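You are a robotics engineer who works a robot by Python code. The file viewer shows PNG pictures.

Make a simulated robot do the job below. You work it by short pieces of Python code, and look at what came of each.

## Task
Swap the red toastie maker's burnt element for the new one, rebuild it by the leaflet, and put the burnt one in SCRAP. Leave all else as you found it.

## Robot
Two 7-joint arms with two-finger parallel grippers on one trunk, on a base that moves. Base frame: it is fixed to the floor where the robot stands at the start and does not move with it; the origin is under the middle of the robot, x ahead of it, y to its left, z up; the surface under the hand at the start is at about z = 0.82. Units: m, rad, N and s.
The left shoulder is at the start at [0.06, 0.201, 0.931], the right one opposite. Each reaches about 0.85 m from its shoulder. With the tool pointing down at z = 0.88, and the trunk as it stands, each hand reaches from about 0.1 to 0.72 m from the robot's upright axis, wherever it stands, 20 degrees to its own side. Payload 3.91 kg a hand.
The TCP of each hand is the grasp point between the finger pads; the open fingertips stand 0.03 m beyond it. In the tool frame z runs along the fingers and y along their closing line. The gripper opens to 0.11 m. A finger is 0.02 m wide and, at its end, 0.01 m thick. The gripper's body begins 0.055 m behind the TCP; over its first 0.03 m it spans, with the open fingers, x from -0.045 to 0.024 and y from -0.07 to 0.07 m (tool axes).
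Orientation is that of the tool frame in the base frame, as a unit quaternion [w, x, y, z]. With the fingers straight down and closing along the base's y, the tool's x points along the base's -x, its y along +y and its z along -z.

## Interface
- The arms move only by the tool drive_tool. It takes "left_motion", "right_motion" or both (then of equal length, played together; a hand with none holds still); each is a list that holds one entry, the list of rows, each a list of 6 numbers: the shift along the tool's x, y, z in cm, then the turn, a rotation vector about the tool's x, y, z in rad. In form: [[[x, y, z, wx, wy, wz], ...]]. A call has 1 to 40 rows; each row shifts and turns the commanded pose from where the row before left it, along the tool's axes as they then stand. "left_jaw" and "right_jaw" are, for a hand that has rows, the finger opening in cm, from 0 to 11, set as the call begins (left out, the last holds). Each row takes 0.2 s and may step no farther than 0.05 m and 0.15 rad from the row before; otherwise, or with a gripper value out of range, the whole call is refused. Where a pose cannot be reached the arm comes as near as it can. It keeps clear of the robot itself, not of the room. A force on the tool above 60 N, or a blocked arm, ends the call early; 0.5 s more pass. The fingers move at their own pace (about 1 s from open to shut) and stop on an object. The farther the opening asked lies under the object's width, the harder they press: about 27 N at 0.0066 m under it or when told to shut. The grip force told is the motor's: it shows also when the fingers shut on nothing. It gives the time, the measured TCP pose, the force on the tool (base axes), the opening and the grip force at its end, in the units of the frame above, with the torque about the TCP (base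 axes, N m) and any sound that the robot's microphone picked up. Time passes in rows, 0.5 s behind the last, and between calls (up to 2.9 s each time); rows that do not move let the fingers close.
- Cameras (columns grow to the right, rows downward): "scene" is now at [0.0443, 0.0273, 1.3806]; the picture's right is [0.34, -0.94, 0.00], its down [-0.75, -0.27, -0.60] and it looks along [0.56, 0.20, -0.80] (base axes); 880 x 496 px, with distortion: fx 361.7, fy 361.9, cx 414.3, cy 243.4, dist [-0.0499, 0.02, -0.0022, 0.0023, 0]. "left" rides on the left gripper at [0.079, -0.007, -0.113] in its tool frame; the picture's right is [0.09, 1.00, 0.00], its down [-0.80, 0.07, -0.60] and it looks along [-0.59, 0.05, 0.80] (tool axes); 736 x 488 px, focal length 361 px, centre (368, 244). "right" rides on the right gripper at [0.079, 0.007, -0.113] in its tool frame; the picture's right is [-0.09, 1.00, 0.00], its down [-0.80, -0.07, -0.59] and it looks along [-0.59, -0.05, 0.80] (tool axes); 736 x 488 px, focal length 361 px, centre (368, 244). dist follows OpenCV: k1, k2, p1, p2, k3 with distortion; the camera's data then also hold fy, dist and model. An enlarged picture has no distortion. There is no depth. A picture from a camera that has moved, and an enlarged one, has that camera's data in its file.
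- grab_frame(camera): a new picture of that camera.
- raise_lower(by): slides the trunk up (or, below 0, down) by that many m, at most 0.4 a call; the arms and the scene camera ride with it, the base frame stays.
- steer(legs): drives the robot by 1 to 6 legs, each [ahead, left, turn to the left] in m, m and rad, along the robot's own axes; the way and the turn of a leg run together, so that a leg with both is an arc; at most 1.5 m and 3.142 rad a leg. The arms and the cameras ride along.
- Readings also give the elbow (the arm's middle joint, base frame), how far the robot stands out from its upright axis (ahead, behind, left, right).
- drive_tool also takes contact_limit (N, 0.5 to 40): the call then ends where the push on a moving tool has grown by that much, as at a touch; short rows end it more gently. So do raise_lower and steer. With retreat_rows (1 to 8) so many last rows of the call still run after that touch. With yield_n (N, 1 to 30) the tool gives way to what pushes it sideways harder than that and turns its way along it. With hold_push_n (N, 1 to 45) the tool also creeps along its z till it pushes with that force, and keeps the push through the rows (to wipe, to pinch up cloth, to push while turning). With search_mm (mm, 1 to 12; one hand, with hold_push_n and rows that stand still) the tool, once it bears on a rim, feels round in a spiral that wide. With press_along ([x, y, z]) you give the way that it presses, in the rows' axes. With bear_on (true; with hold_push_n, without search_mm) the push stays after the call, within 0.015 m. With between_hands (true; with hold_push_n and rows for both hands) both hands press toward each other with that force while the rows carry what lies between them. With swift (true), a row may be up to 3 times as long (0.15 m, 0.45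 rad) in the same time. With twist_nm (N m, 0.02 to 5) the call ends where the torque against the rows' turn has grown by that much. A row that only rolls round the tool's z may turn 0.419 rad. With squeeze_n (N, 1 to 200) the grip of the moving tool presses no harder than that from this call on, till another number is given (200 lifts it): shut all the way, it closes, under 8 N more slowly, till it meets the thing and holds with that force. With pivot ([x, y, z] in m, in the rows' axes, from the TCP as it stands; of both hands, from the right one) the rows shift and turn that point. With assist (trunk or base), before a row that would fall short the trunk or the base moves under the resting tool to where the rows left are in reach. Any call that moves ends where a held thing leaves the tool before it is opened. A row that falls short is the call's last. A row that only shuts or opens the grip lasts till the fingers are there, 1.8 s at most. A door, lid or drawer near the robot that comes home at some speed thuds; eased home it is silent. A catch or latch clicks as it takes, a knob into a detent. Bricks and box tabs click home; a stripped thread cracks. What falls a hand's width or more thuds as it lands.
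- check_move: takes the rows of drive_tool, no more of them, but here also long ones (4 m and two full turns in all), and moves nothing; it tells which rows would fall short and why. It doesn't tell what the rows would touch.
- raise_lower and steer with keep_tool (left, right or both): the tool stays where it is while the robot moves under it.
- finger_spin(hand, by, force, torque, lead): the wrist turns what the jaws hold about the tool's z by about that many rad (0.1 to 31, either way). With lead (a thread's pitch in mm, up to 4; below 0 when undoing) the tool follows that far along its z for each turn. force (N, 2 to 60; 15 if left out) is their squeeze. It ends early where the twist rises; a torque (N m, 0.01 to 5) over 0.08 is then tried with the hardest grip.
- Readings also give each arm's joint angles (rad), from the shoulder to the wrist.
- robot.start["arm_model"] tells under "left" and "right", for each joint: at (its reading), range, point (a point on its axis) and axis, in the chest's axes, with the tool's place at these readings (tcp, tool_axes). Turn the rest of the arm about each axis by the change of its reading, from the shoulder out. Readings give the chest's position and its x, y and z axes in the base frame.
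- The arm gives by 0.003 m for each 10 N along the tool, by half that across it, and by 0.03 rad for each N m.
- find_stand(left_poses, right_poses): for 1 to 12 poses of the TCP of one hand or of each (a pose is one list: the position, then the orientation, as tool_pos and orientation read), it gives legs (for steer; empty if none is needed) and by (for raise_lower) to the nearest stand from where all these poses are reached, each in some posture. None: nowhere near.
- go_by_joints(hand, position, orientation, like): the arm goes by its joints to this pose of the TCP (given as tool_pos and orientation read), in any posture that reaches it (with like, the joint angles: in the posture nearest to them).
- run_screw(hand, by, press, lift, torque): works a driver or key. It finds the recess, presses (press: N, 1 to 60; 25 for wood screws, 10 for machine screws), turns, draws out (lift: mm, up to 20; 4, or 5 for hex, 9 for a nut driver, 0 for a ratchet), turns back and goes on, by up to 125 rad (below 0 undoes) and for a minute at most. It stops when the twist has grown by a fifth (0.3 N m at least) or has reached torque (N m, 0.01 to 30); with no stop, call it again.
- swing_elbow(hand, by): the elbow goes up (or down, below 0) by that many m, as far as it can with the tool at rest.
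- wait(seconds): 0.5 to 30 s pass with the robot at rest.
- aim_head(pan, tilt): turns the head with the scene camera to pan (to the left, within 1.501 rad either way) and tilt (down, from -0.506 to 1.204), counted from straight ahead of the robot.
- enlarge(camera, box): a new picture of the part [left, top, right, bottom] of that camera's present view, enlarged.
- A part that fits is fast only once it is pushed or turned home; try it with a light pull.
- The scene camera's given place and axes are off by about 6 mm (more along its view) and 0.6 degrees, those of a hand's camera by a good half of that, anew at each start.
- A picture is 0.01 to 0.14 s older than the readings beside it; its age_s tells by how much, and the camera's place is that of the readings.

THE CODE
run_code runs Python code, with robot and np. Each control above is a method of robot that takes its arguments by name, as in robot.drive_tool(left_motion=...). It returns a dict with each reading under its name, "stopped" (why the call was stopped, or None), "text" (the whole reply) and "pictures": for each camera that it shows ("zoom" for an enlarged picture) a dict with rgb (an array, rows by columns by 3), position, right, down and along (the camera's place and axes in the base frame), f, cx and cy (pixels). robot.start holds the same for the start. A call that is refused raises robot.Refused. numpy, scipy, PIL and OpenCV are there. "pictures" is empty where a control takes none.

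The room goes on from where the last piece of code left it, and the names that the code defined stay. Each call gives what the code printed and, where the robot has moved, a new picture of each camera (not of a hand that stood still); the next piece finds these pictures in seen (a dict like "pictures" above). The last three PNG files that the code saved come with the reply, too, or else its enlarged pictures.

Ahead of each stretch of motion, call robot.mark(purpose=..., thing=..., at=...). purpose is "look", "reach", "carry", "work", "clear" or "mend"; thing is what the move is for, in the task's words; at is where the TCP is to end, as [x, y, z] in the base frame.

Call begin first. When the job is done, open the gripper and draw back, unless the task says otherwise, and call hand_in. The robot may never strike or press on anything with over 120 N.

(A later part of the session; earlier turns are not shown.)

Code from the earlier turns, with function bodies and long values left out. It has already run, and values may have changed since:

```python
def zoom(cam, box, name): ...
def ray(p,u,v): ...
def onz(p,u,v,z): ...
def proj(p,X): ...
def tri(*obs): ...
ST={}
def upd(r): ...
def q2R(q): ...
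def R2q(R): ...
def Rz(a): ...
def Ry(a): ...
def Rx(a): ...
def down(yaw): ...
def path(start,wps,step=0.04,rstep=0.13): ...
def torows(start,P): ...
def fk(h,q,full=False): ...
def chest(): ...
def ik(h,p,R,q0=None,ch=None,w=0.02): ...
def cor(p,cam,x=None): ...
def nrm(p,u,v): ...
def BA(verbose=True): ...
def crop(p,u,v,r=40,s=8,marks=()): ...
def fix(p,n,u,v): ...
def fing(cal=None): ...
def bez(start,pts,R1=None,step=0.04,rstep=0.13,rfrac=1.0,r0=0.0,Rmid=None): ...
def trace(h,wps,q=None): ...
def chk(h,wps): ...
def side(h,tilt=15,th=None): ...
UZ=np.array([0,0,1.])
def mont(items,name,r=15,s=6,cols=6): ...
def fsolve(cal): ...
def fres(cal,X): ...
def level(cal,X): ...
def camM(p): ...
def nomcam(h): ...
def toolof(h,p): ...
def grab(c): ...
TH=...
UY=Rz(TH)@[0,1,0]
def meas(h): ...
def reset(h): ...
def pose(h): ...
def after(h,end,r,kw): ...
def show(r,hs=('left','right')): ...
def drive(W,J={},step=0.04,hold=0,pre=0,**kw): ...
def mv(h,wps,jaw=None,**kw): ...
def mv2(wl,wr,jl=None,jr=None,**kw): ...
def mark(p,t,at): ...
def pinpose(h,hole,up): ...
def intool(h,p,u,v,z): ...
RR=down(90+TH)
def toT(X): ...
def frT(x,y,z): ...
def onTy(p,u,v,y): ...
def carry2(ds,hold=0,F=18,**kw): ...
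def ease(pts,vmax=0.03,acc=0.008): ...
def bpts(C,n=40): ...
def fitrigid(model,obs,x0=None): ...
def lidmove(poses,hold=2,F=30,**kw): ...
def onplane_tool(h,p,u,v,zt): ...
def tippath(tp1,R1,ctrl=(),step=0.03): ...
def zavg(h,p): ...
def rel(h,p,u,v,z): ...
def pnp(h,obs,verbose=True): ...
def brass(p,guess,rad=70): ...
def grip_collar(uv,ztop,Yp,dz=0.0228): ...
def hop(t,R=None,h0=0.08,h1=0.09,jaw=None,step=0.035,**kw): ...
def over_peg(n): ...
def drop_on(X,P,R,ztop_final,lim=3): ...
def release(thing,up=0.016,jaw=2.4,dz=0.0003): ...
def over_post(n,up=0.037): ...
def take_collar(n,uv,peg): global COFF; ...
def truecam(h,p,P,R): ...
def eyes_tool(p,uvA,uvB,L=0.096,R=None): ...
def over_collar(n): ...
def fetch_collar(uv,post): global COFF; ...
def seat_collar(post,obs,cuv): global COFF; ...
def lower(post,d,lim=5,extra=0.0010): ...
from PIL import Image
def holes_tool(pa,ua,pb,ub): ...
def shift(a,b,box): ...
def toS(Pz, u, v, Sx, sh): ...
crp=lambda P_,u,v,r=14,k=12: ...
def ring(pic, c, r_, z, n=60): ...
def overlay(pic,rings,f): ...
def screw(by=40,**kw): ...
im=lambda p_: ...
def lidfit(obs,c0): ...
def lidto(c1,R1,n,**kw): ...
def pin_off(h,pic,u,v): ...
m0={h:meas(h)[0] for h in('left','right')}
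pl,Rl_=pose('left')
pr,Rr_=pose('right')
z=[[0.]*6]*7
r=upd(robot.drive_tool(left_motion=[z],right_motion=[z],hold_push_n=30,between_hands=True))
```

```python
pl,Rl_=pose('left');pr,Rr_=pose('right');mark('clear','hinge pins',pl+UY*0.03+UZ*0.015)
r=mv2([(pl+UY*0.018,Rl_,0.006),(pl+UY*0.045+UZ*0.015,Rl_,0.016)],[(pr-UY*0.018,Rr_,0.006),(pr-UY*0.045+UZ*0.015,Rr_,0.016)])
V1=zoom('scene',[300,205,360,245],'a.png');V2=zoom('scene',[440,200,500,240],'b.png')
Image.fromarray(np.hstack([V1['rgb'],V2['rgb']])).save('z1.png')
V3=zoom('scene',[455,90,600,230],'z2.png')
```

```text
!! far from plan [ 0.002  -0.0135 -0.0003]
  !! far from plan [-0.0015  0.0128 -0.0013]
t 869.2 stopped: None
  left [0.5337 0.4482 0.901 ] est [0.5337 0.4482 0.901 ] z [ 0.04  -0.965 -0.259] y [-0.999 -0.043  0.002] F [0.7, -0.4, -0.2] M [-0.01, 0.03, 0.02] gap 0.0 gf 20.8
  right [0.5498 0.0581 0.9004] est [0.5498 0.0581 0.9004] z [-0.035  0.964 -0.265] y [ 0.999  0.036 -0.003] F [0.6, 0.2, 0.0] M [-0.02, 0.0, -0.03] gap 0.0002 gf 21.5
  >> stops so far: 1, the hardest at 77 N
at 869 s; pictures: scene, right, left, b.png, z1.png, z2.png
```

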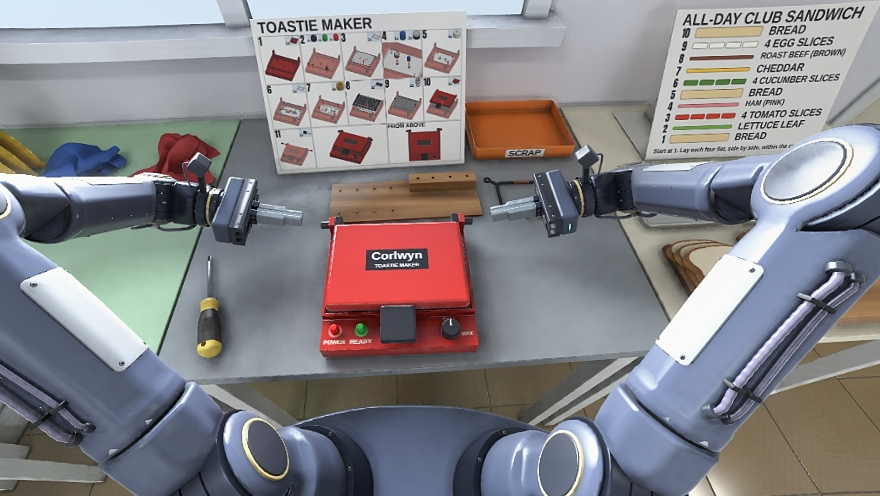

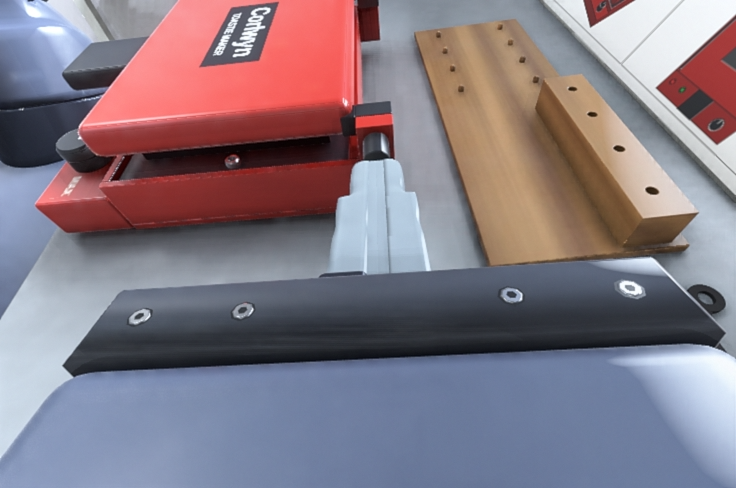

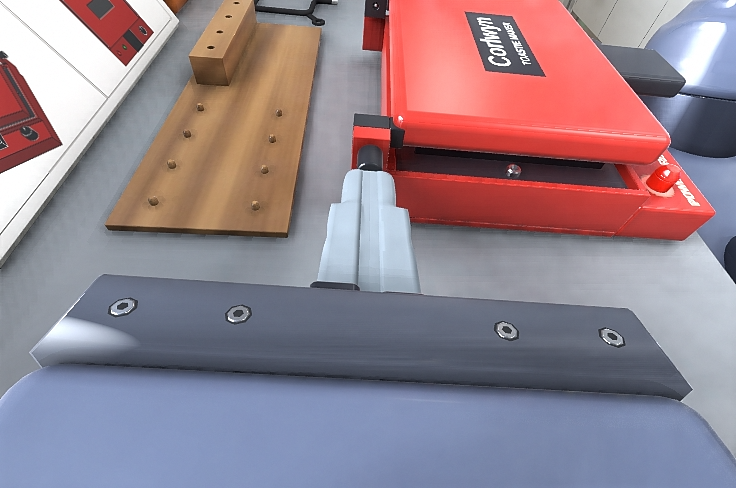

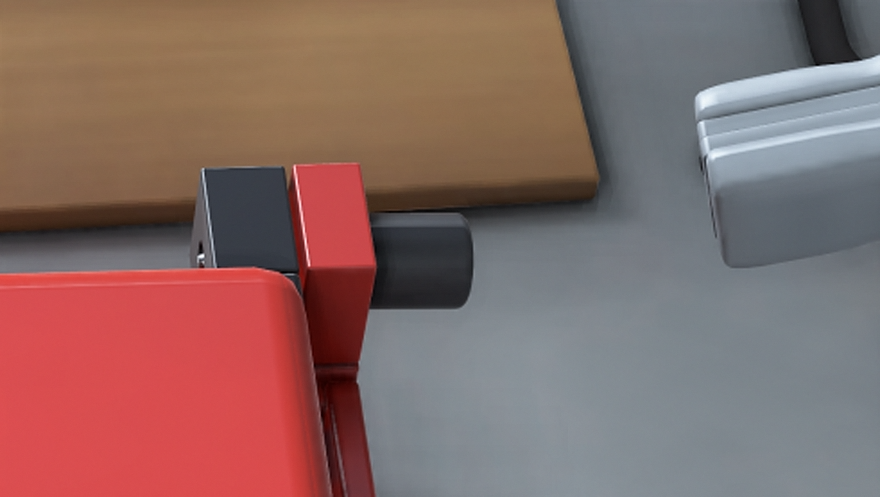

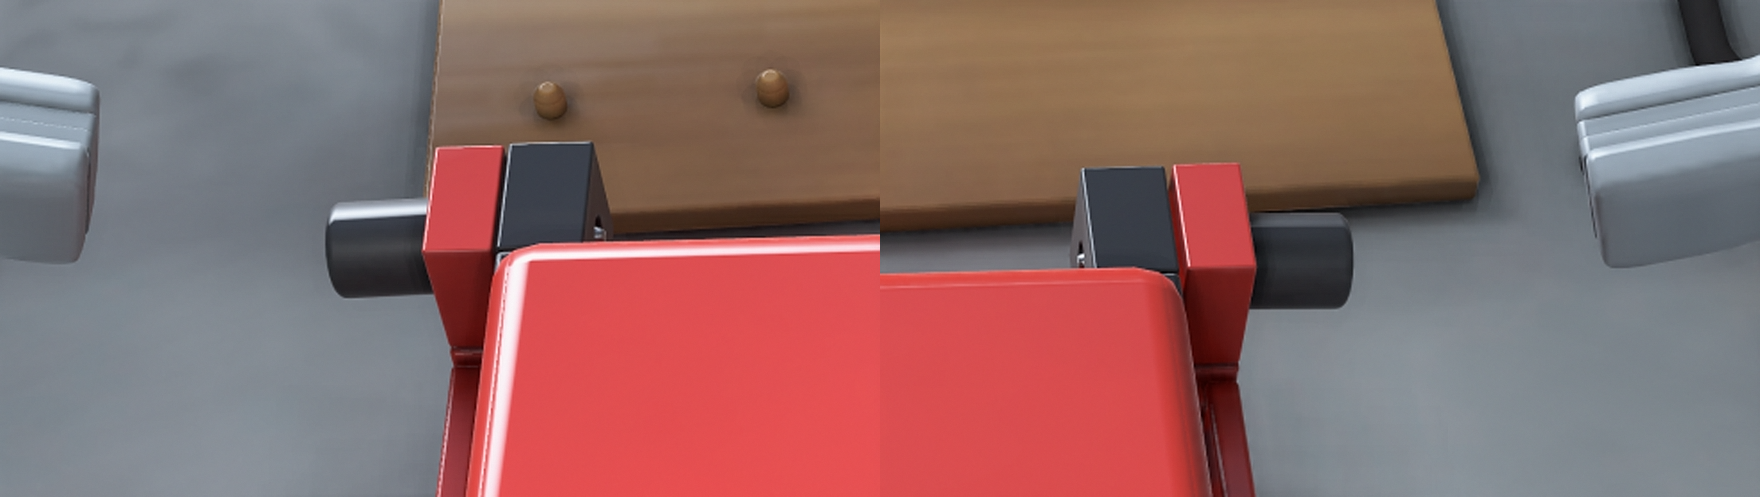

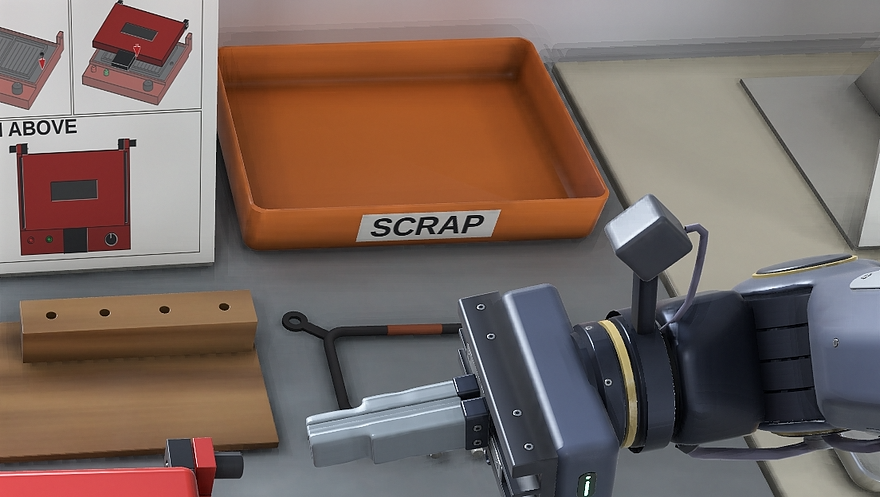

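```python
cs=cor(V3,'scene')
print('floor front',onz(cs,247,249,0.821),onz(cs,590,236,0.821))
for z in (0.85,0.856,0.862):
    print(z,[onz(cs,u,v,z)[:2].round(3).tolist() for u,v in((252,211),(611,194),(530,37),(214,47))])
print('inner floor',[onz(cs,u,v,0.824)[:2].round(3).tolist() for u,v in((516,80),(232,90))])
print('element lug',onz(cs,294,321,0.825),'far tube',onz(cs,400,330,0.825))
q0=np.array(ST['right_joint angles'])
for x in (0.82,0.84,0.86):
  for th in (10,15,20,25,30):
    R=Ry(-th)@RR;q=np.array([-0.1,0.8,0,1.0,0,1.0,-1.5])
    q,e,er=ik('right',np.array([x,-0.025,0.875]),R,q);print(x,th,round(e,4),round(er,3),q.round(2))
```

```text
floor front [0.7811 0.0874 0.821 ] [ 0.7961 -0.1429  0.821 ]
0.85 [[0.784, 0.088], [0.803, -0.148], [0.983, -0.136], [0.968, 0.098]]
0.856 [[0.776, 0.089], [0.795, -0.144], [0.974, -0.132], [0.958, 0.099]]
0.862 [[0.769, 0.091], [0.788, -0.14], [0.964, -0.128], [0.949, 0.101]]
inner floor [[0.969, -0.131], [0.954, 0.083]]
element lug [0.7092 0.0654 0.825 ] far tube [0.7018 0.0005 0.825 ]
0.82 10 0.0057 0.029 [-0.02  1.3  -0.17  0.08 -0.18  1.54 -1.67]
0.82 15 0.0001 0.001 [-0.03  1.2  -0.17  0.29 -0.18  1.38 -1.65]
0.82 20 0.0 0.0 [-0.05  1.08 -0.17  0.55 -0.2   1.16 -1.63]
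0.82 25 0.0 0.0 [-0.06  1.   -0.17  0.72 -0.21  0.98 -1.61]
0.82 30 0.0 0.0 [-0.07  0.95 -0.18  0.86 -0.22  0.81 -1.59]
0.84 10 0.0152 0.078 [-0.02  1.31 -0.17  0.08 -0.18  1.49 -1.67]
0.84 15 0.0066 0.034 [-0.02  1.31 -0.17  0.08 -0.17  1.45 -1.67]
0.84 20 0.0001 0.001 [-0.03  1.23 -0.16  0.25 -0.18  1.3  -1.66]
0.84 25 0.0 0.0 [-0.05  1.1  -0.17  0.53 -0.19  1.07 -1.63]
0.84 30 0.0 0.0 [-0.06  1.03 -0.17  0.7  -0.21  0.89 -1.61]
0.86 10 0.0248 0.127 [-0.02  1.31 -0.17  0.08 -0.17  1.43 -1.67]
0.86 15 0.0162 0.082 [-0.02  1.31 -0.17  0.08 -0.17  1.39 -1.67]
0.86 20 0.0075 0.038 [-0.01  1.32 -0.17  0.08 -0.17  1.34 -1.67]
0.86 25 0.0001 0.001 [-0.02  1.26 -0.16  0.2  -0.17  1.23 -1.66]
0.86 30 0.0 0.0 [-0.04  1.13 -0.16  0.5  -0.19  0.98 -1.64]
at 869 s; pictures: none, as the robot has not moved
```

```python
pr,Rr_=pose('right');pl,Rl_=pose('left');REl=down(-90+TH)
g=np.array([0.667,-0.013,0.8505])-UY*0.035;t=g+UZ*0.03
wr=bez((pr,Rr_),[pr+np.array([0.01,-0.05,0.04]),t+np.array([-0.02,0,0.07]),t],REl,step=0.025,rstep=0.11,rfrac=0.9)
rest=np.array([0.43,0.53,1.02]);Rrest=side('left',55)
wl=bez((pl,Rl_),[pl+np.array([-0.01,0.06,0.04]),rest],Rrest,step=0.02,rstep=0.1)
rl=torows(pose('left'),path(pose('left'),wl));rr=torows(pose('right'),path(pose('right'),wr));n=max(len(rl),len(rr));print(len(rl),len(rr))
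c=robot.check_move(left_motion=[rl+[[0.]*6]*(n-len(rl))],right_motion=[rr+[[0.]*6]*(n-len(rr))])['text'];print(c)
assert 'short' not in c
mark('reach','burnt element',g)
r=mv2(wl,wr,jl=8,jr=9)
V3=zoom('scene',[455,120,600,240],'z2.png');FR_=grab('right')
```

```text
10 14
every row is in reach
t 872.4 stopped: None
  left [0.4288 0.5304 1.0189] est [0.4294 0.5302 1.0194] z [ 0.026 -0.576 -0.817] y [-0.999 -0.039 -0.004] F [-0.4, -0.2, 0.2] M [0.01, 0.01, -0.02] gap 0.0806 gf 0.0
  right [ 0.6697 -0.0473  0.8815] est [ 0.669  -0.0476  0.881 ] z [ 0.005  0.009 -1.   ] y [0.999 0.044 0.005] F [0.1, 0.5, -0.6] M [0.0, 0.0, -0.01] gap 0.0898 gf 0.2
  >> stops so far: 1, the hardest at 77 N
at 873 s; pictures: scene, right, left, z2.png
```

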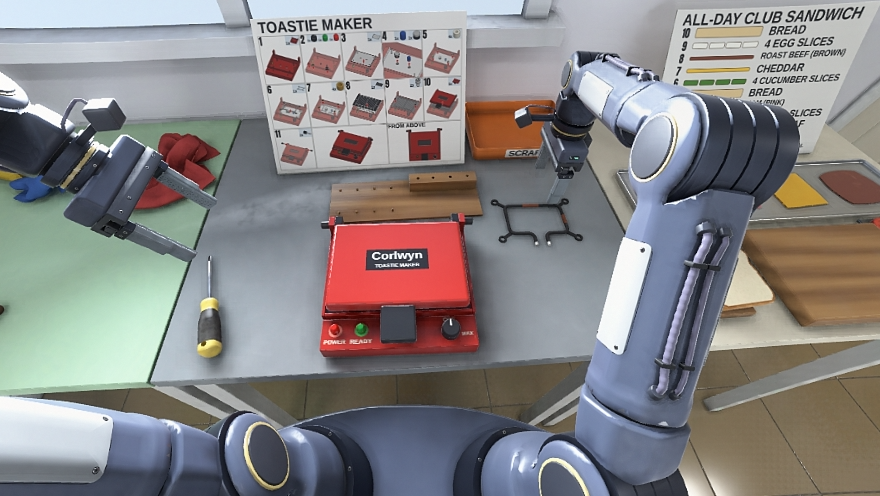

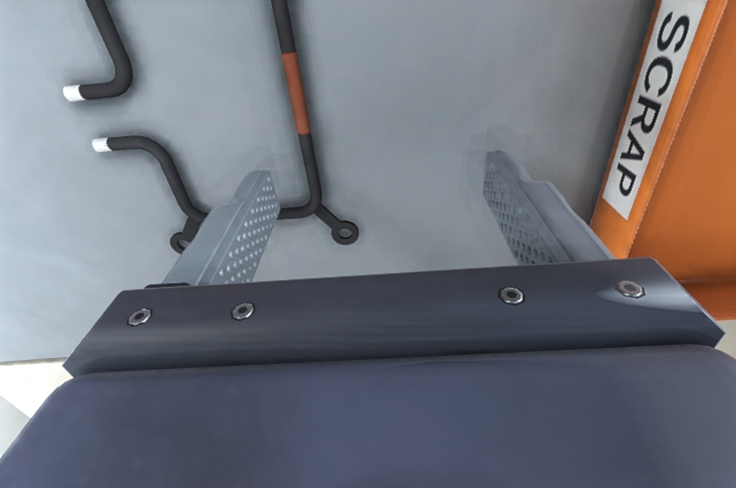

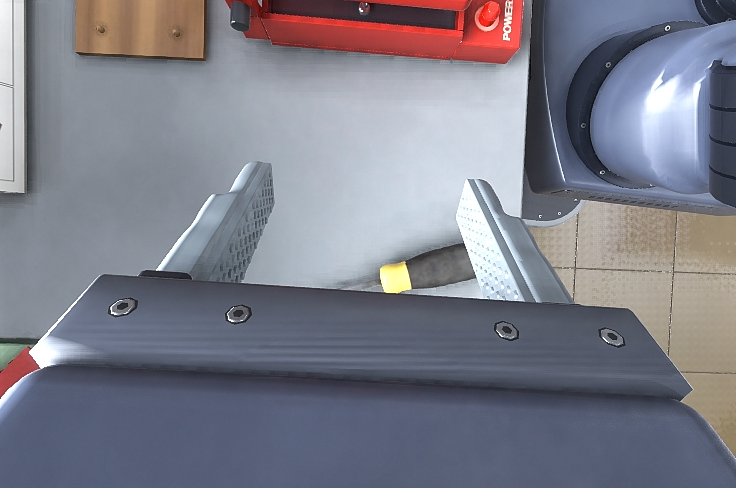

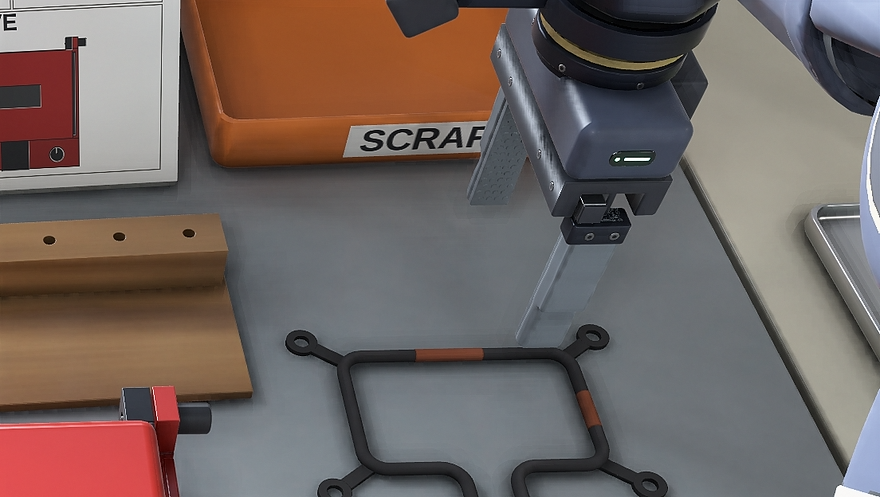

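```python
V3=zoom('scene',[480,180,600,260],'z2.png');cs=cor(V3,'scene');cr=cor(FR_,'right')
print('right cam',[onz(cr,u,v,0.8245)[:2].round(4).tolist() for u,v in((345,232),(72,93),(101,144),(297,90),(311,170),(177,180),(118,45))])
print([l for l in r['text'].split('\n') if l.split(':')[0] not in robot.start])
V4=zoom('scene',[300,195,500,370],'z1.png')
```

```text
right cam [[0.6496, -0.0917], [0.5332, -0.0102], [0.5347, -0.0341], [0.6348, -0.0138], [0.6355, -0.0525], [0.5649, -0.0549], [0.5628, 0.0075]]
["left joints allow a turn about the tool's z of: [4.189, -1.745]", "right joints allow a turn about the tool's z of: [1.92, -4.887]", 'stops so far: 1, the hardest at 77 N']
at 873 s; pictures: z2.png, z1.png
```

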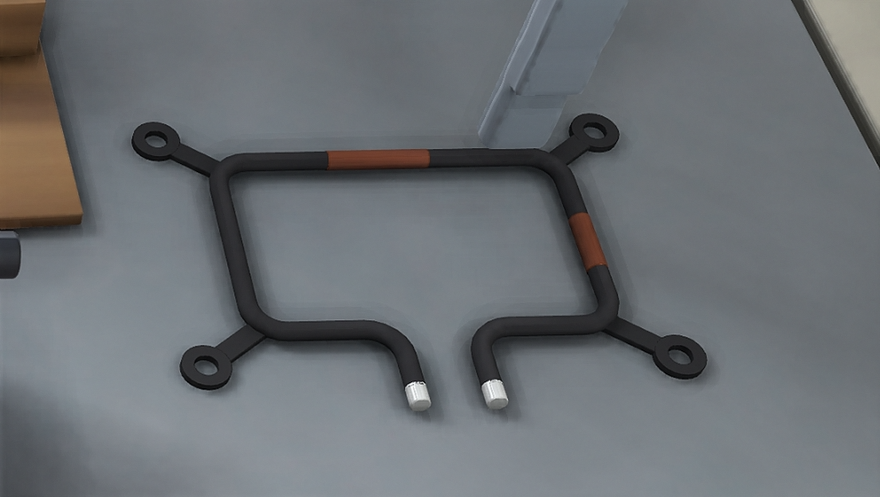

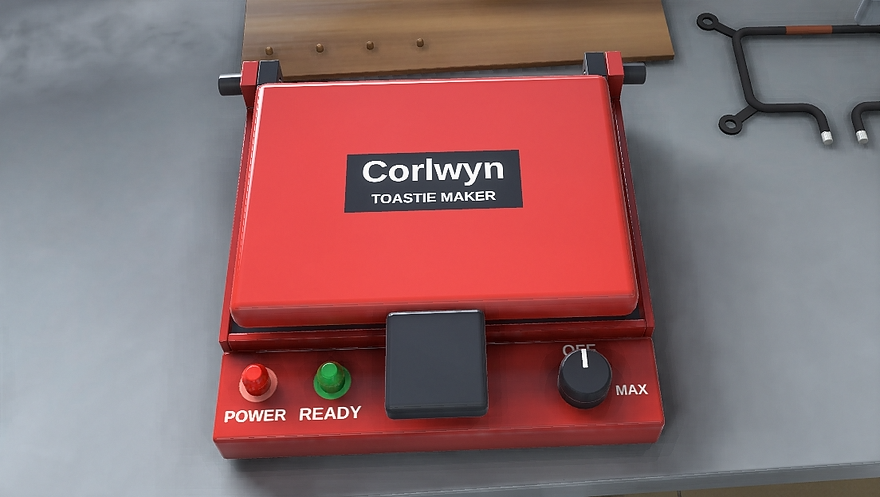

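```python
E=np.array([onz(cs,u,v,0.825) for u,v in((155,139),(594,130),(680,355),(206,365))]);print(E.round(4))
ec=E.mean(0);ey=(E[0]+E[3]-E[1]-E[2]);yaw=np.degrees(np.arctan2(-ey[0],ey[1]));print(ec,yaw)
print([onz(cs,u,v,0.824)[:2].round(4).tolist() for u,v in((380,159),(500,158),(550,325),(320,331),(588,240),(496,400))])
```

```text
[[ 0.6428  0.0575  0.825 ]
 [ 0.6482 -0.092   0.825 ]
 [ 0.5522 -0.0954  0.825 ]
 [ 0.5472  0.0539  0.825 ]]
[ 0.5976 -0.019   0.825 ] 1.9816239198912753
[[0.6352, -0.0172], [0.636, -0.0577], [0.5647, -0.0579], [0.5617, 0.0156], [0.6001, -0.0786], [0.535, -0.0342]]
at 873 s; pictures: none, as the robot has not moved
```

```python
g=np.array([0.6003,-0.0555,0.8505]);mark('reach','burnt element',g)
p,R=pose('right')
w=bez((p,R),[g+np.array([0.015,0,0.034]),g+UZ*0.03,g+UZ*0.012],REl,step=0.022)
r=mv('right',w)
FR_=grab('right');cr=cor(FR_,'right')
V3=zoom('right',[180,90,580,290],'z2.png')
```

```text
t 874.0 stopped: None
  right [ 0.6001 -0.0543  0.8621] est [ 0.6002 -0.0551  0.8624] z [ 0.003  0.    -1.   ] y [0.999 0.037 0.003] F [-0.6, -0.2, 0.6] M [0.0, 0.01, 0.02] gap 0.0898 gf 0.1
  >> stops so far: 1, the hardest at 77 N
at 874 s; pictures: scene, right, z2.png
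```

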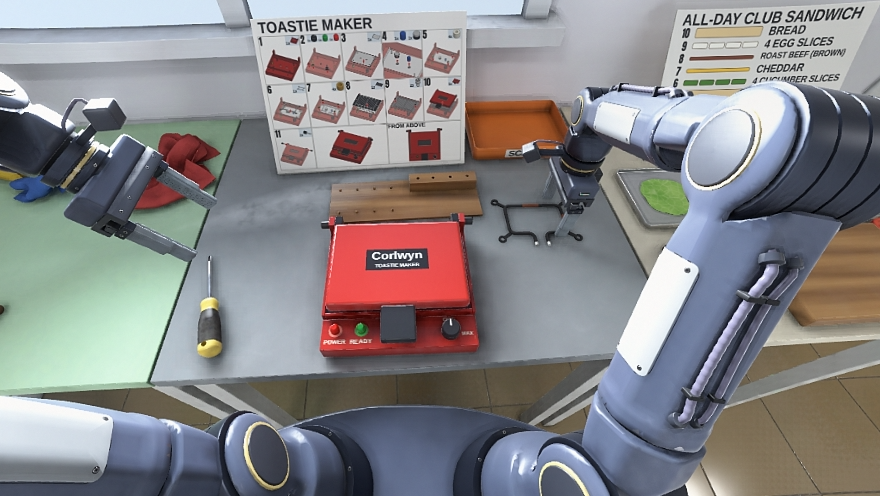

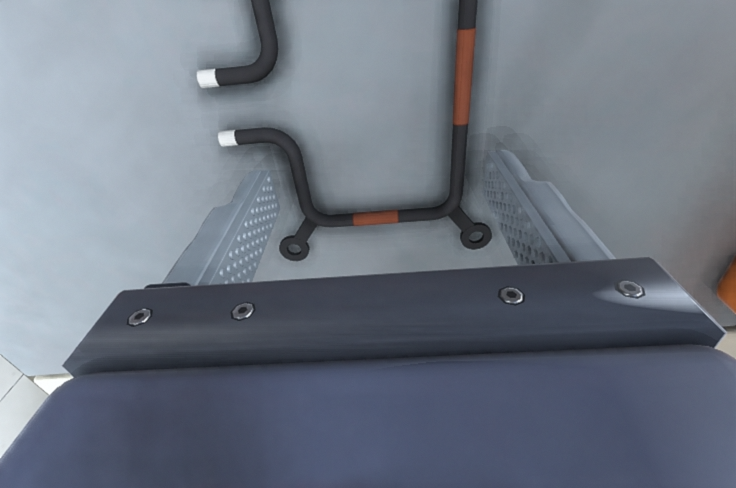

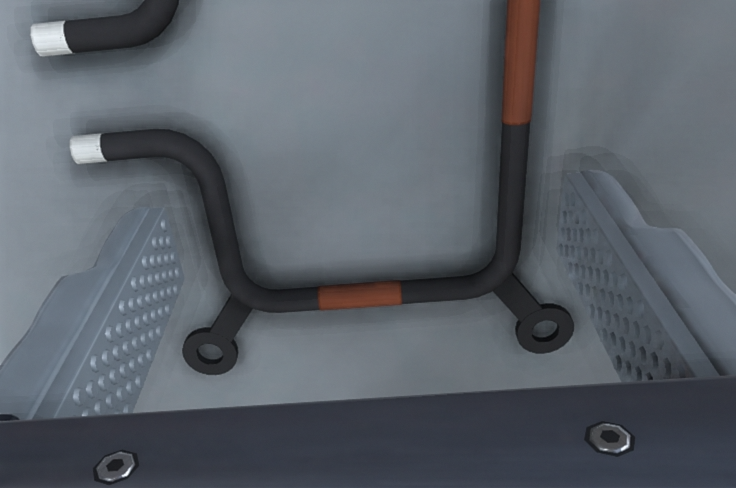

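```python
a=onplane_tool('right',V3,220,222,0.038);b=onplane_tool('right',V3,511,210,0.038);print(a,b)
p,R=pose('right');g=p+R@np.array([0,(a[1]+b[1])/2,0]);g[2]=0.8500
r=mv('right',[(g,REl,0.003)],contact_limit=3)
r=mv('right',[(None,None)]*3,jaw=0)
assert 0.072<r['right_finger_gap']<0.081
p,R=pose('right');mark('carry','burnt element',[0.853,-0.058,0.88])
r=mv('right',[(p+UZ*0.005,REl,0.005),(p+UZ*0.03,REl,0.013)])
V3=zoom('scene',[455,90,620,260],'z2.png')
```

```text
[ 0.0009 -0.0359  0.038 ] [-0.0022  0.036   0.038 ]
t 875.3 stopped: None
  right [ 0.6006 -0.0553  0.8504] est [ 0.6004 -0.0551  0.8501] z [ 0.001  0.    -1.   ] y [0.999 0.038 0.001] F [0.0, 0.2, 1.4] M [-0.03, 0.07, -0.05] gap 0.0899 gf 0.6
  >> stops so far: 1, the hardest at 77 N
t 876.7 stopped: None
  right [ 0.6003 -0.0551  0.8503] est [ 0.6004 -0.0551  0.8501] z [ 0.001 -0.    -1.   ] y [0.999 0.037 0.001] F [0.6, -1.2, 2.2] M [0.03, -0.07, 0.01] gap 0.0772 gf 27.2
  >> left_mean force: [0.19, 0.0, 0.22]
  >> right_mean force: [-0.21, -0.48, 1.89]
  >> stops so far: 1, the hardest at 77 N
t 877.8 stopped: None
  right [ 0.5992 -0.0543  0.8803] est [ 0.6001 -0.055   0.8801] z [-0.002 -0.002 -1.   ] y [ 0.999  0.037 -0.002] F [-0.9, 0.1, -1.0] M [-0.04, 0.0, -0.01] gap 0.0772 gf 27.4
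  >> stops so far: 1, the hardest at 77 N
at 878 s; pictures: scene, right, z2.png
```

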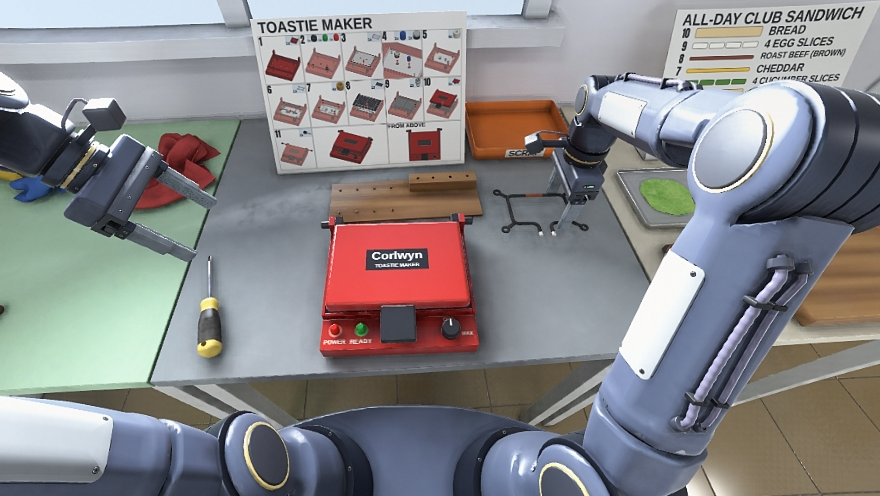

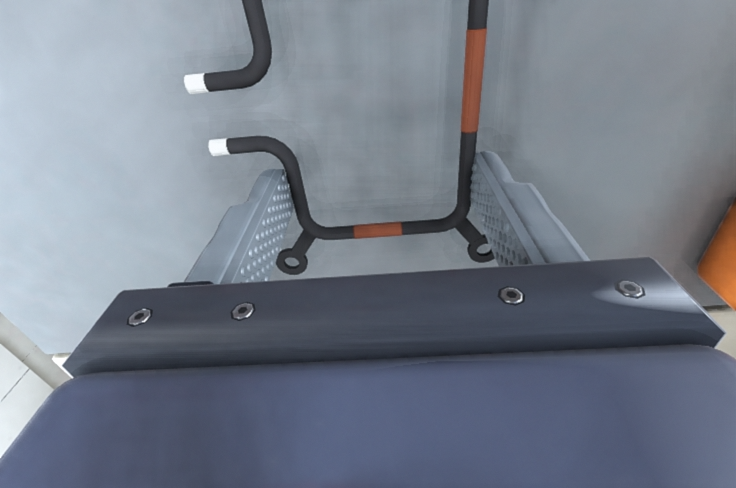

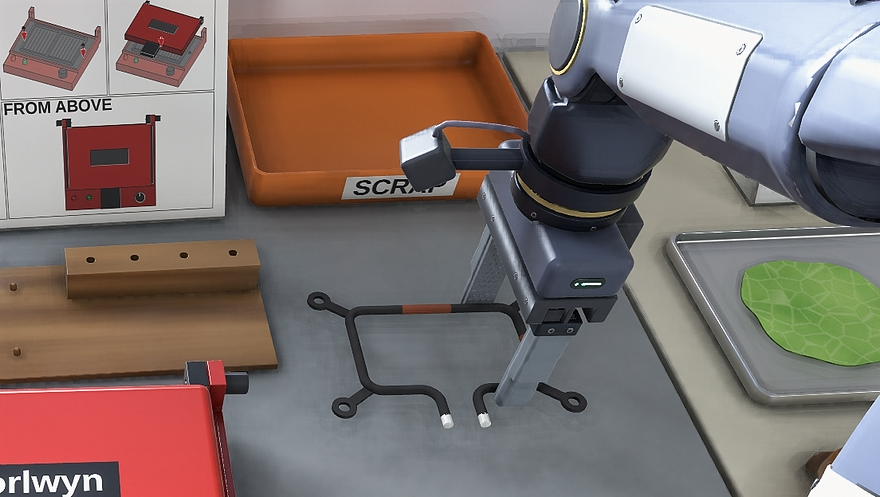

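```python
pg=np.array([0.6003,-0.0551,0.8503])
EP=[REl.T@(np.array([x,y,0.824])-pg) for x,y in [tuple(e[:2]) for e in E]+[(0.530,-0.034),(0.529,-0.010)]]
p,R=pose('right')
for th in (26,28,30):
    Rt=Rz(4.0-TH)@Rz(TH)@Ry(-th)@down(-90)
    top=np.array([0.849,-0.060,0.915])
    w=bez((p,R),[p+np.array([0.02,0,0.045]),np.array([0.76,-0.058,0.945]),np.array([0.835,-0.06,0.94]),top],Rt,step=0.025,rstep=0.1,r0=0.25,rfrac=0.9)
    zf=0.824+0.003-min((Rt@e)[2] for e in EP);fin=np.array([0.853,-0.060,zf])
    print(th,'final',fin.round(3),[(fin+Rt@e).round(3).tolist() for e in EP])
    chk('right',w+[(fin,Rt,0.01)])
    if th==28:
        for a,b,_ in w:print(a.round(3),'terminal',(a+b@EP[4]).round(3),'near eye',(a+b@EP[3]).round(3),'far eye',(a+b@EP[0]).round(3))
```

```text
26 final [ 0.853 -0.06   0.881] [[0.899, 0.054, 0.878], [0.909, -0.095, 0.878], [0.823, -0.101, 0.836], [0.813, 0.048, 0.836], [0.801, -0.04, 0.827], [0.799, -0.016, 0.827]]
right 15 every row is in reach
28 final [ 0.853 -0.06   0.883] [[0.899, 0.054, 0.882], [0.909, -0.095, 0.881], [0.824, -0.101, 0.836], [0.815, 0.049, 0.837], [0.803, -0.04, 0.827], [0.801, -0.016, 0.827]]
right 15 every row is in reach
[ 0.616 -0.055  0.898] terminal [ 0.546 -0.034  0.872] near eye [0.563 0.054 0.872] far eye [0.659 0.057 0.872]
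[ 0.638 -0.056  0.909] terminal [ 0.568 -0.034  0.883] near eye [0.585 0.053 0.883] far eye [0.68  0.057 0.883]
[ 0.661 -0.056  0.918] terminal [ 0.591 -0.035  0.89 ] near eye [0.608 0.053 0.891] far eye [0.704 0.057 0.892]
[ 0.684 -0.056  0.924] terminal [ 0.616 -0.036  0.892] near eye [0.633 0.052 0.894] far eye [0.728 0.056 0.902]
[ 0.708 -0.057  0.929] terminal [ 0.643 -0.036  0.892] near eye [0.659 0.052 0.895] far eye [0.753 0.056 0.91 ]
[ 0.732 -0.058  0.932] terminal [ 0.669 -0.037  0.891] near eye [0.685 0.051 0.896] far eye [0.778 0.056 0.917]
[ 0.757 -0.058  0.934] terminal [ 0.696 -0.038  0.889] near eye [0.711 0.051 0.895] far eye [0.803 0.056 0.923]
[ 0.781 -0.059  0.935] terminal [ 0.724 -0.038  0.886] near eye [0.738 0.05  0.893] far eye [0.827 0.055 0.927]
[ 0.805 -0.059  0.933] terminal [ 0.752 -0.039  0.881] near eye [0.765 0.049 0.889] far eye [0.852 0.055 0.929]
[ 0.829 -0.06   0.928] terminal [ 0.779 -0.039  0.873] near eye [0.791 0.049 0.882] far eye [0.875 0.055 0.927]
[ 0.849 -0.06   0.915] terminal [ 0.799 -0.04   0.859] near eye [0.811 0.049 0.869] far eye [0.895 0.054 0.914]
30 final [ 0.853 -0.06   0.885] [[0.899, 0.054, 0.885], [0.909, -0.095, 0.885], [0.826, -0.1, 0.837], [0.816, 0.049, 0.837], [0.804, -0.04, 0.827], [0.803, -0.016, 0.827]]
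right 15 every row is in reach
at 878 s; pictures: scene
```

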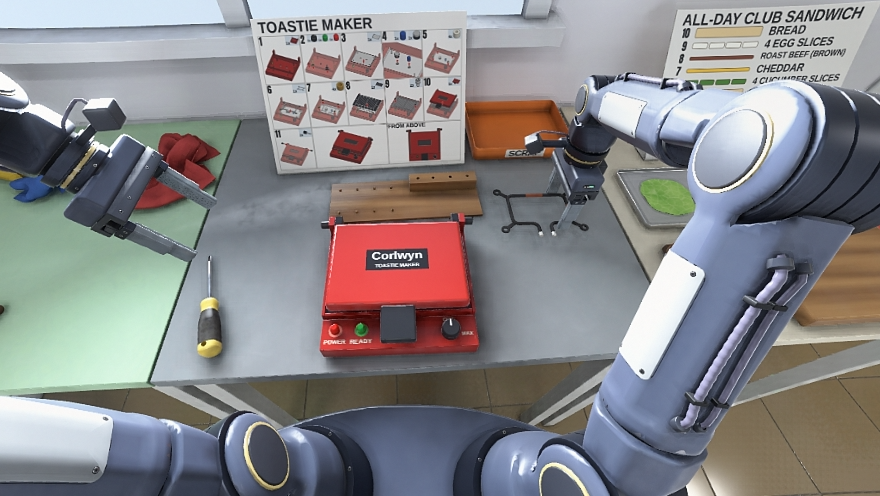

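```python
Rt=Rz(4.0)@Ry(-27.5)@down(-90);Rf=Rz(4.0)@Ry(-26)@down(-90)
top=np.array([0.854,-0.060,0.914]);fin=np.array([0.857,-0.060,0.876])
w=bez((p,R),[p+np.array([0.02,0,0.045]),np.array([0.76,-0.058,0.945]),np.array([0.842,-0.06,0.942]),top],Rt,step=0.025,rstep=0.1,r0=0.25,rfrac=0.9)
rows=torows(pose('right'),path(pose('right'),w+[(fin,Rf,0.01)]));c=robot.check_move(right_motion=[rows])['text'];print(c)
assert 'short' not in c
mark('carry','burnt element',fin+UZ*0.005)
r=mv('right',w)
V3=zoom('scene',[455,60,600,170],'z2.png')
```

```text
every row is in reach
t 881.0 stopped: None
  right [ 0.8532 -0.0613  0.913 ] est [ 0.8539 -0.0602  0.9138] z [ 0.459  0.032 -0.888] y [0.886 0.061 0.461] F [0.4, -0.3, -2.2] M [0.01, 0.01, -0.01] gap 0.0772 gf 26.8
  >> stops so far: 1, the hardest at 77 N
at 881 s; pictures: scene, right, z2.png
```

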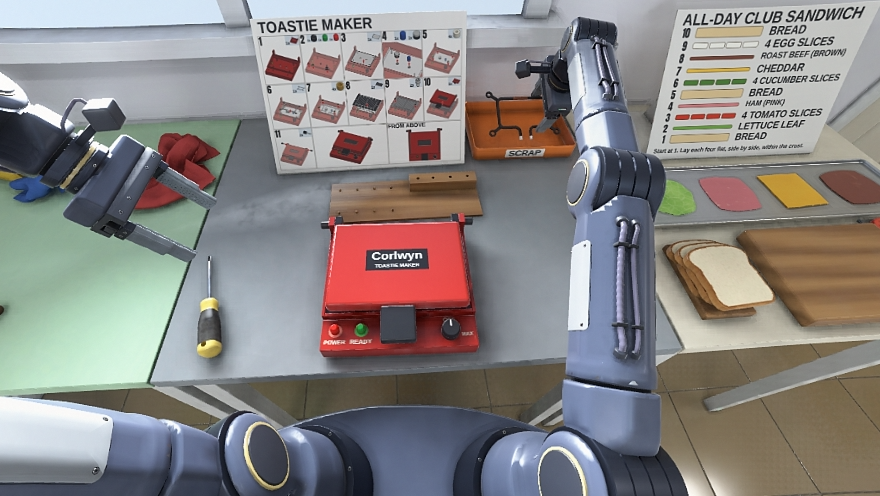

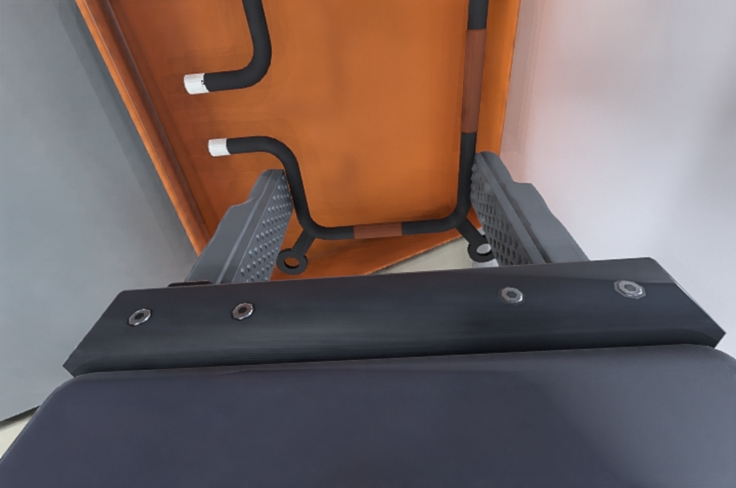

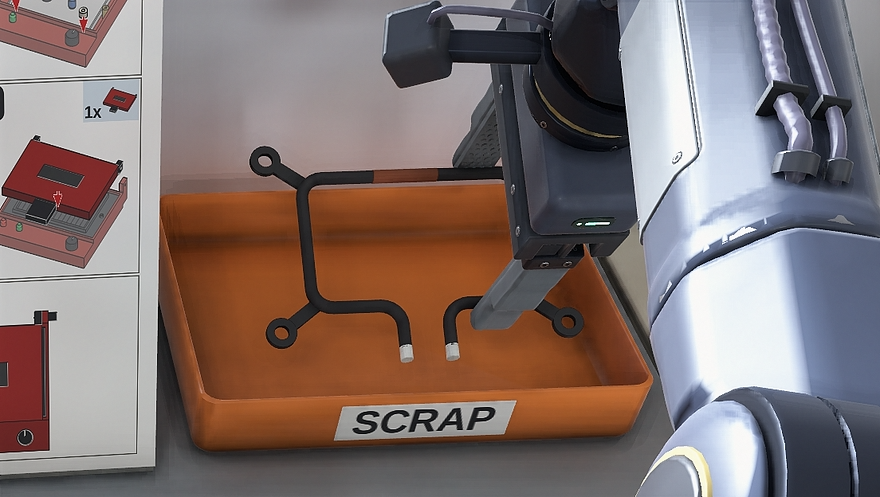

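```python
r=mv('right',[(fin+UZ*0.012,Rf,0.008),(fin-UZ*0.001,Rf,0.003)],contact_limit=2.5)
V3=zoom('scene',[455,60,600,170],'z2.png')
```

```text
t 883.6 stopped: stopped in row 9 (right hand): the force on the tool changed by as much as was asked; the commanded pose now lies on the row's line, as far along as the tool got
  right [ 0.8575 -0.0611  0.8799] est [ 0.8575 -0.0611  0.8799] z [ 0.437  0.032 -0.899] y [0.897 0.06  0.438] F [-1.3, -0.8, 0.5] M [0.01, 0.08, 0.02] gap 0.0772 gf 27.2
  >> stops so far: 1, the hardest at 77 N
  >> stopped in row 9 (right hand): the force on the tool changed by as much as was asked; the commanded pose now lies on the row's line, as far along as the tool got
at 884 s; pictures: scene, right, z2.png
```

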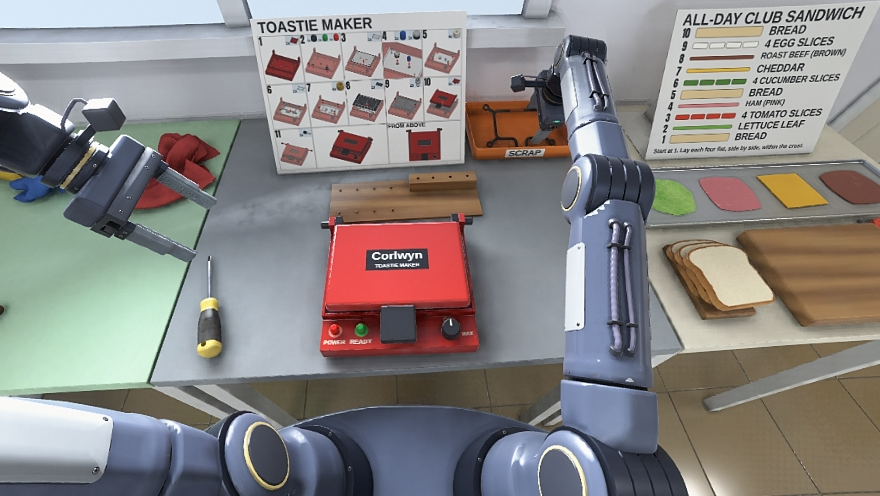

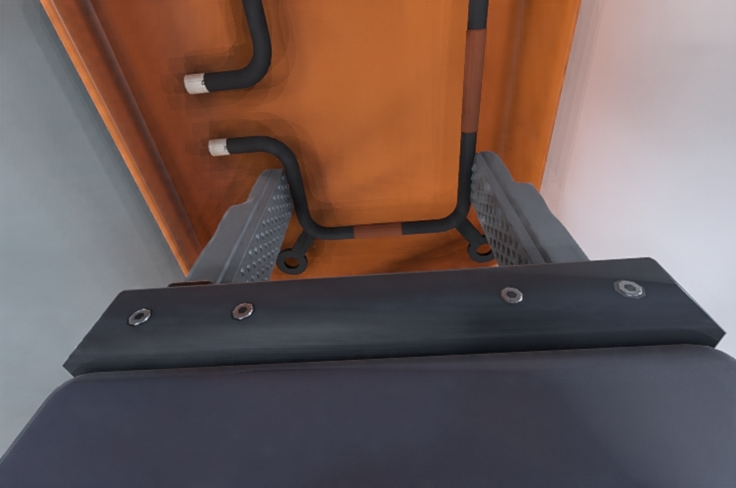

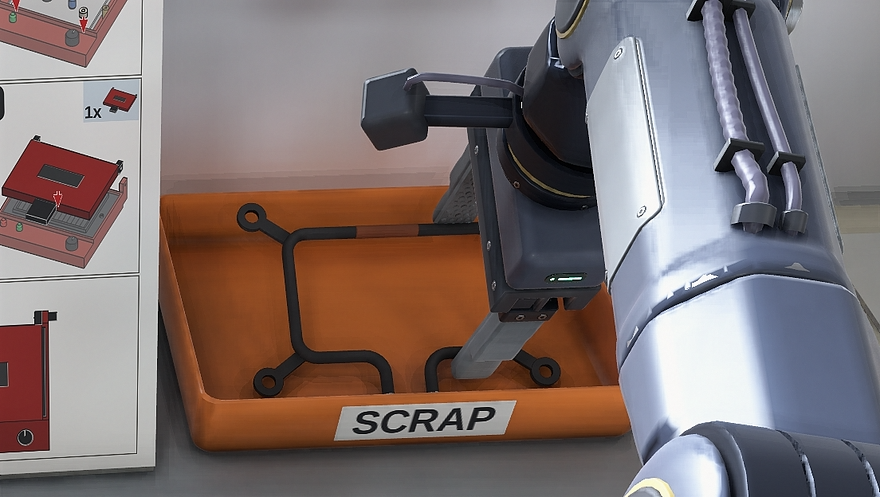

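```python
p,R=pose('right');rest=np.array([0.50,-0.10,1.02]);mark('clear','burnt element',rest)
a=p+UZ*0.035-R[:,2]*0.012
r=mv('right',[(None,None)]*3+[(a,R,0.016)],jaw=8.7)
V3=zoom('scene',[455,60,600,170],'z2.png')
print(r['right_finger_gap'])
```

```text
t 885.8 stopped: None
  right [ 0.8505 -0.0615  0.9257] est [ 0.8513 -0.0615  0.9257] z [ 0.437  0.031 -0.899] y [0.897 0.062 0.438] F [-0.4, 1.1, 0.2] M [-0.02, 0.03, -0.02] gap 0.0873 gf 0.0
  >> stops so far: 1, the hardest at 77 N
0.0873
at 886 s; pictures: scene, right, z2.png
```

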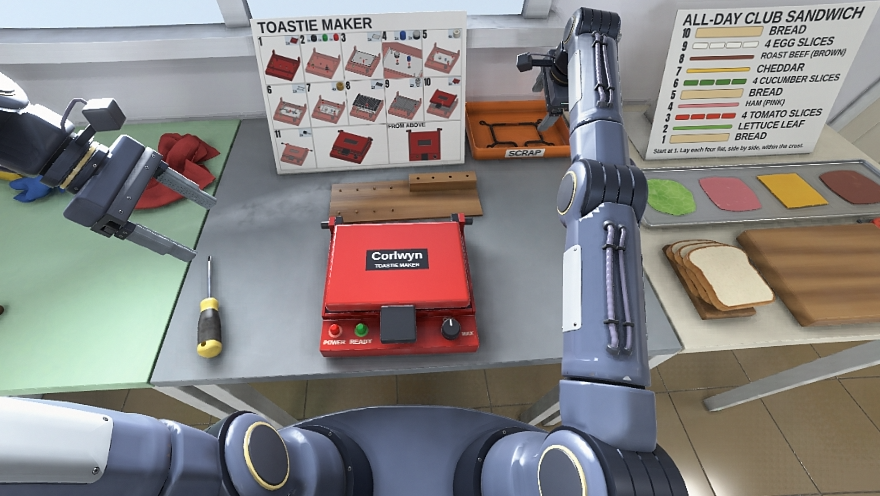

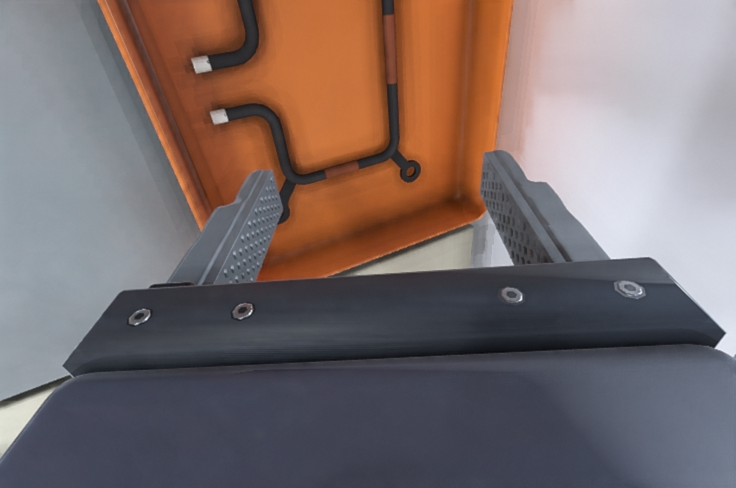

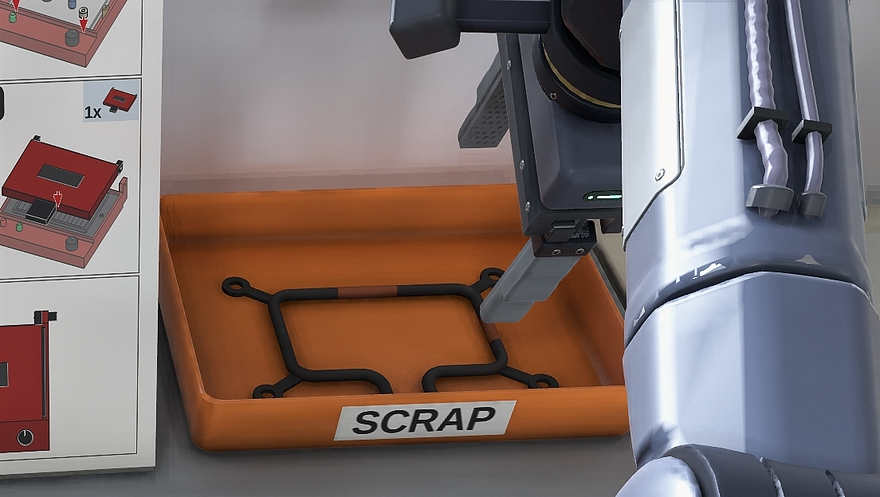

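```python
p,R=pose('right');rest=np.array([0.52,-0.14,1.02]);mark('clear','burnt element',rest)
w=bez((p,R),[p+np.array([-0.06,0,0.05]),rest+np.array([0.1,0.02,0.0]),rest],Rx(15)@REl,step=0.04,r0=0.2)
chk('right',w)
r=mv('right',w)
V3=zoom('scene',[290,190,510,375],'z1.png');V4=zoom('scene',[240,5,600,230],'z2.png')
now=grab('scene')
Image.fromarray(np.vstack([robot.start['pictures']['scene']['rgb'],now['rgb']])).save('z3.png')
```

```text
right 9 every row is in reach
t 889.1 stopped: None
  right [ 0.5183 -0.1395  1.0171] est [ 0.5194 -0.1398  1.019 ] z [ 0.005  0.259 -0.966] y [0.999 0.033 0.014] F [0.9, -0.2, -0.6] M [-0.01, 0.01, 0.0] gap 0.0873 gf 0.0
  >> stops so far: 1, the hardest at 77 N
at 889 s; pictures: scene, right, z1.png, z2.png, z3.png
```

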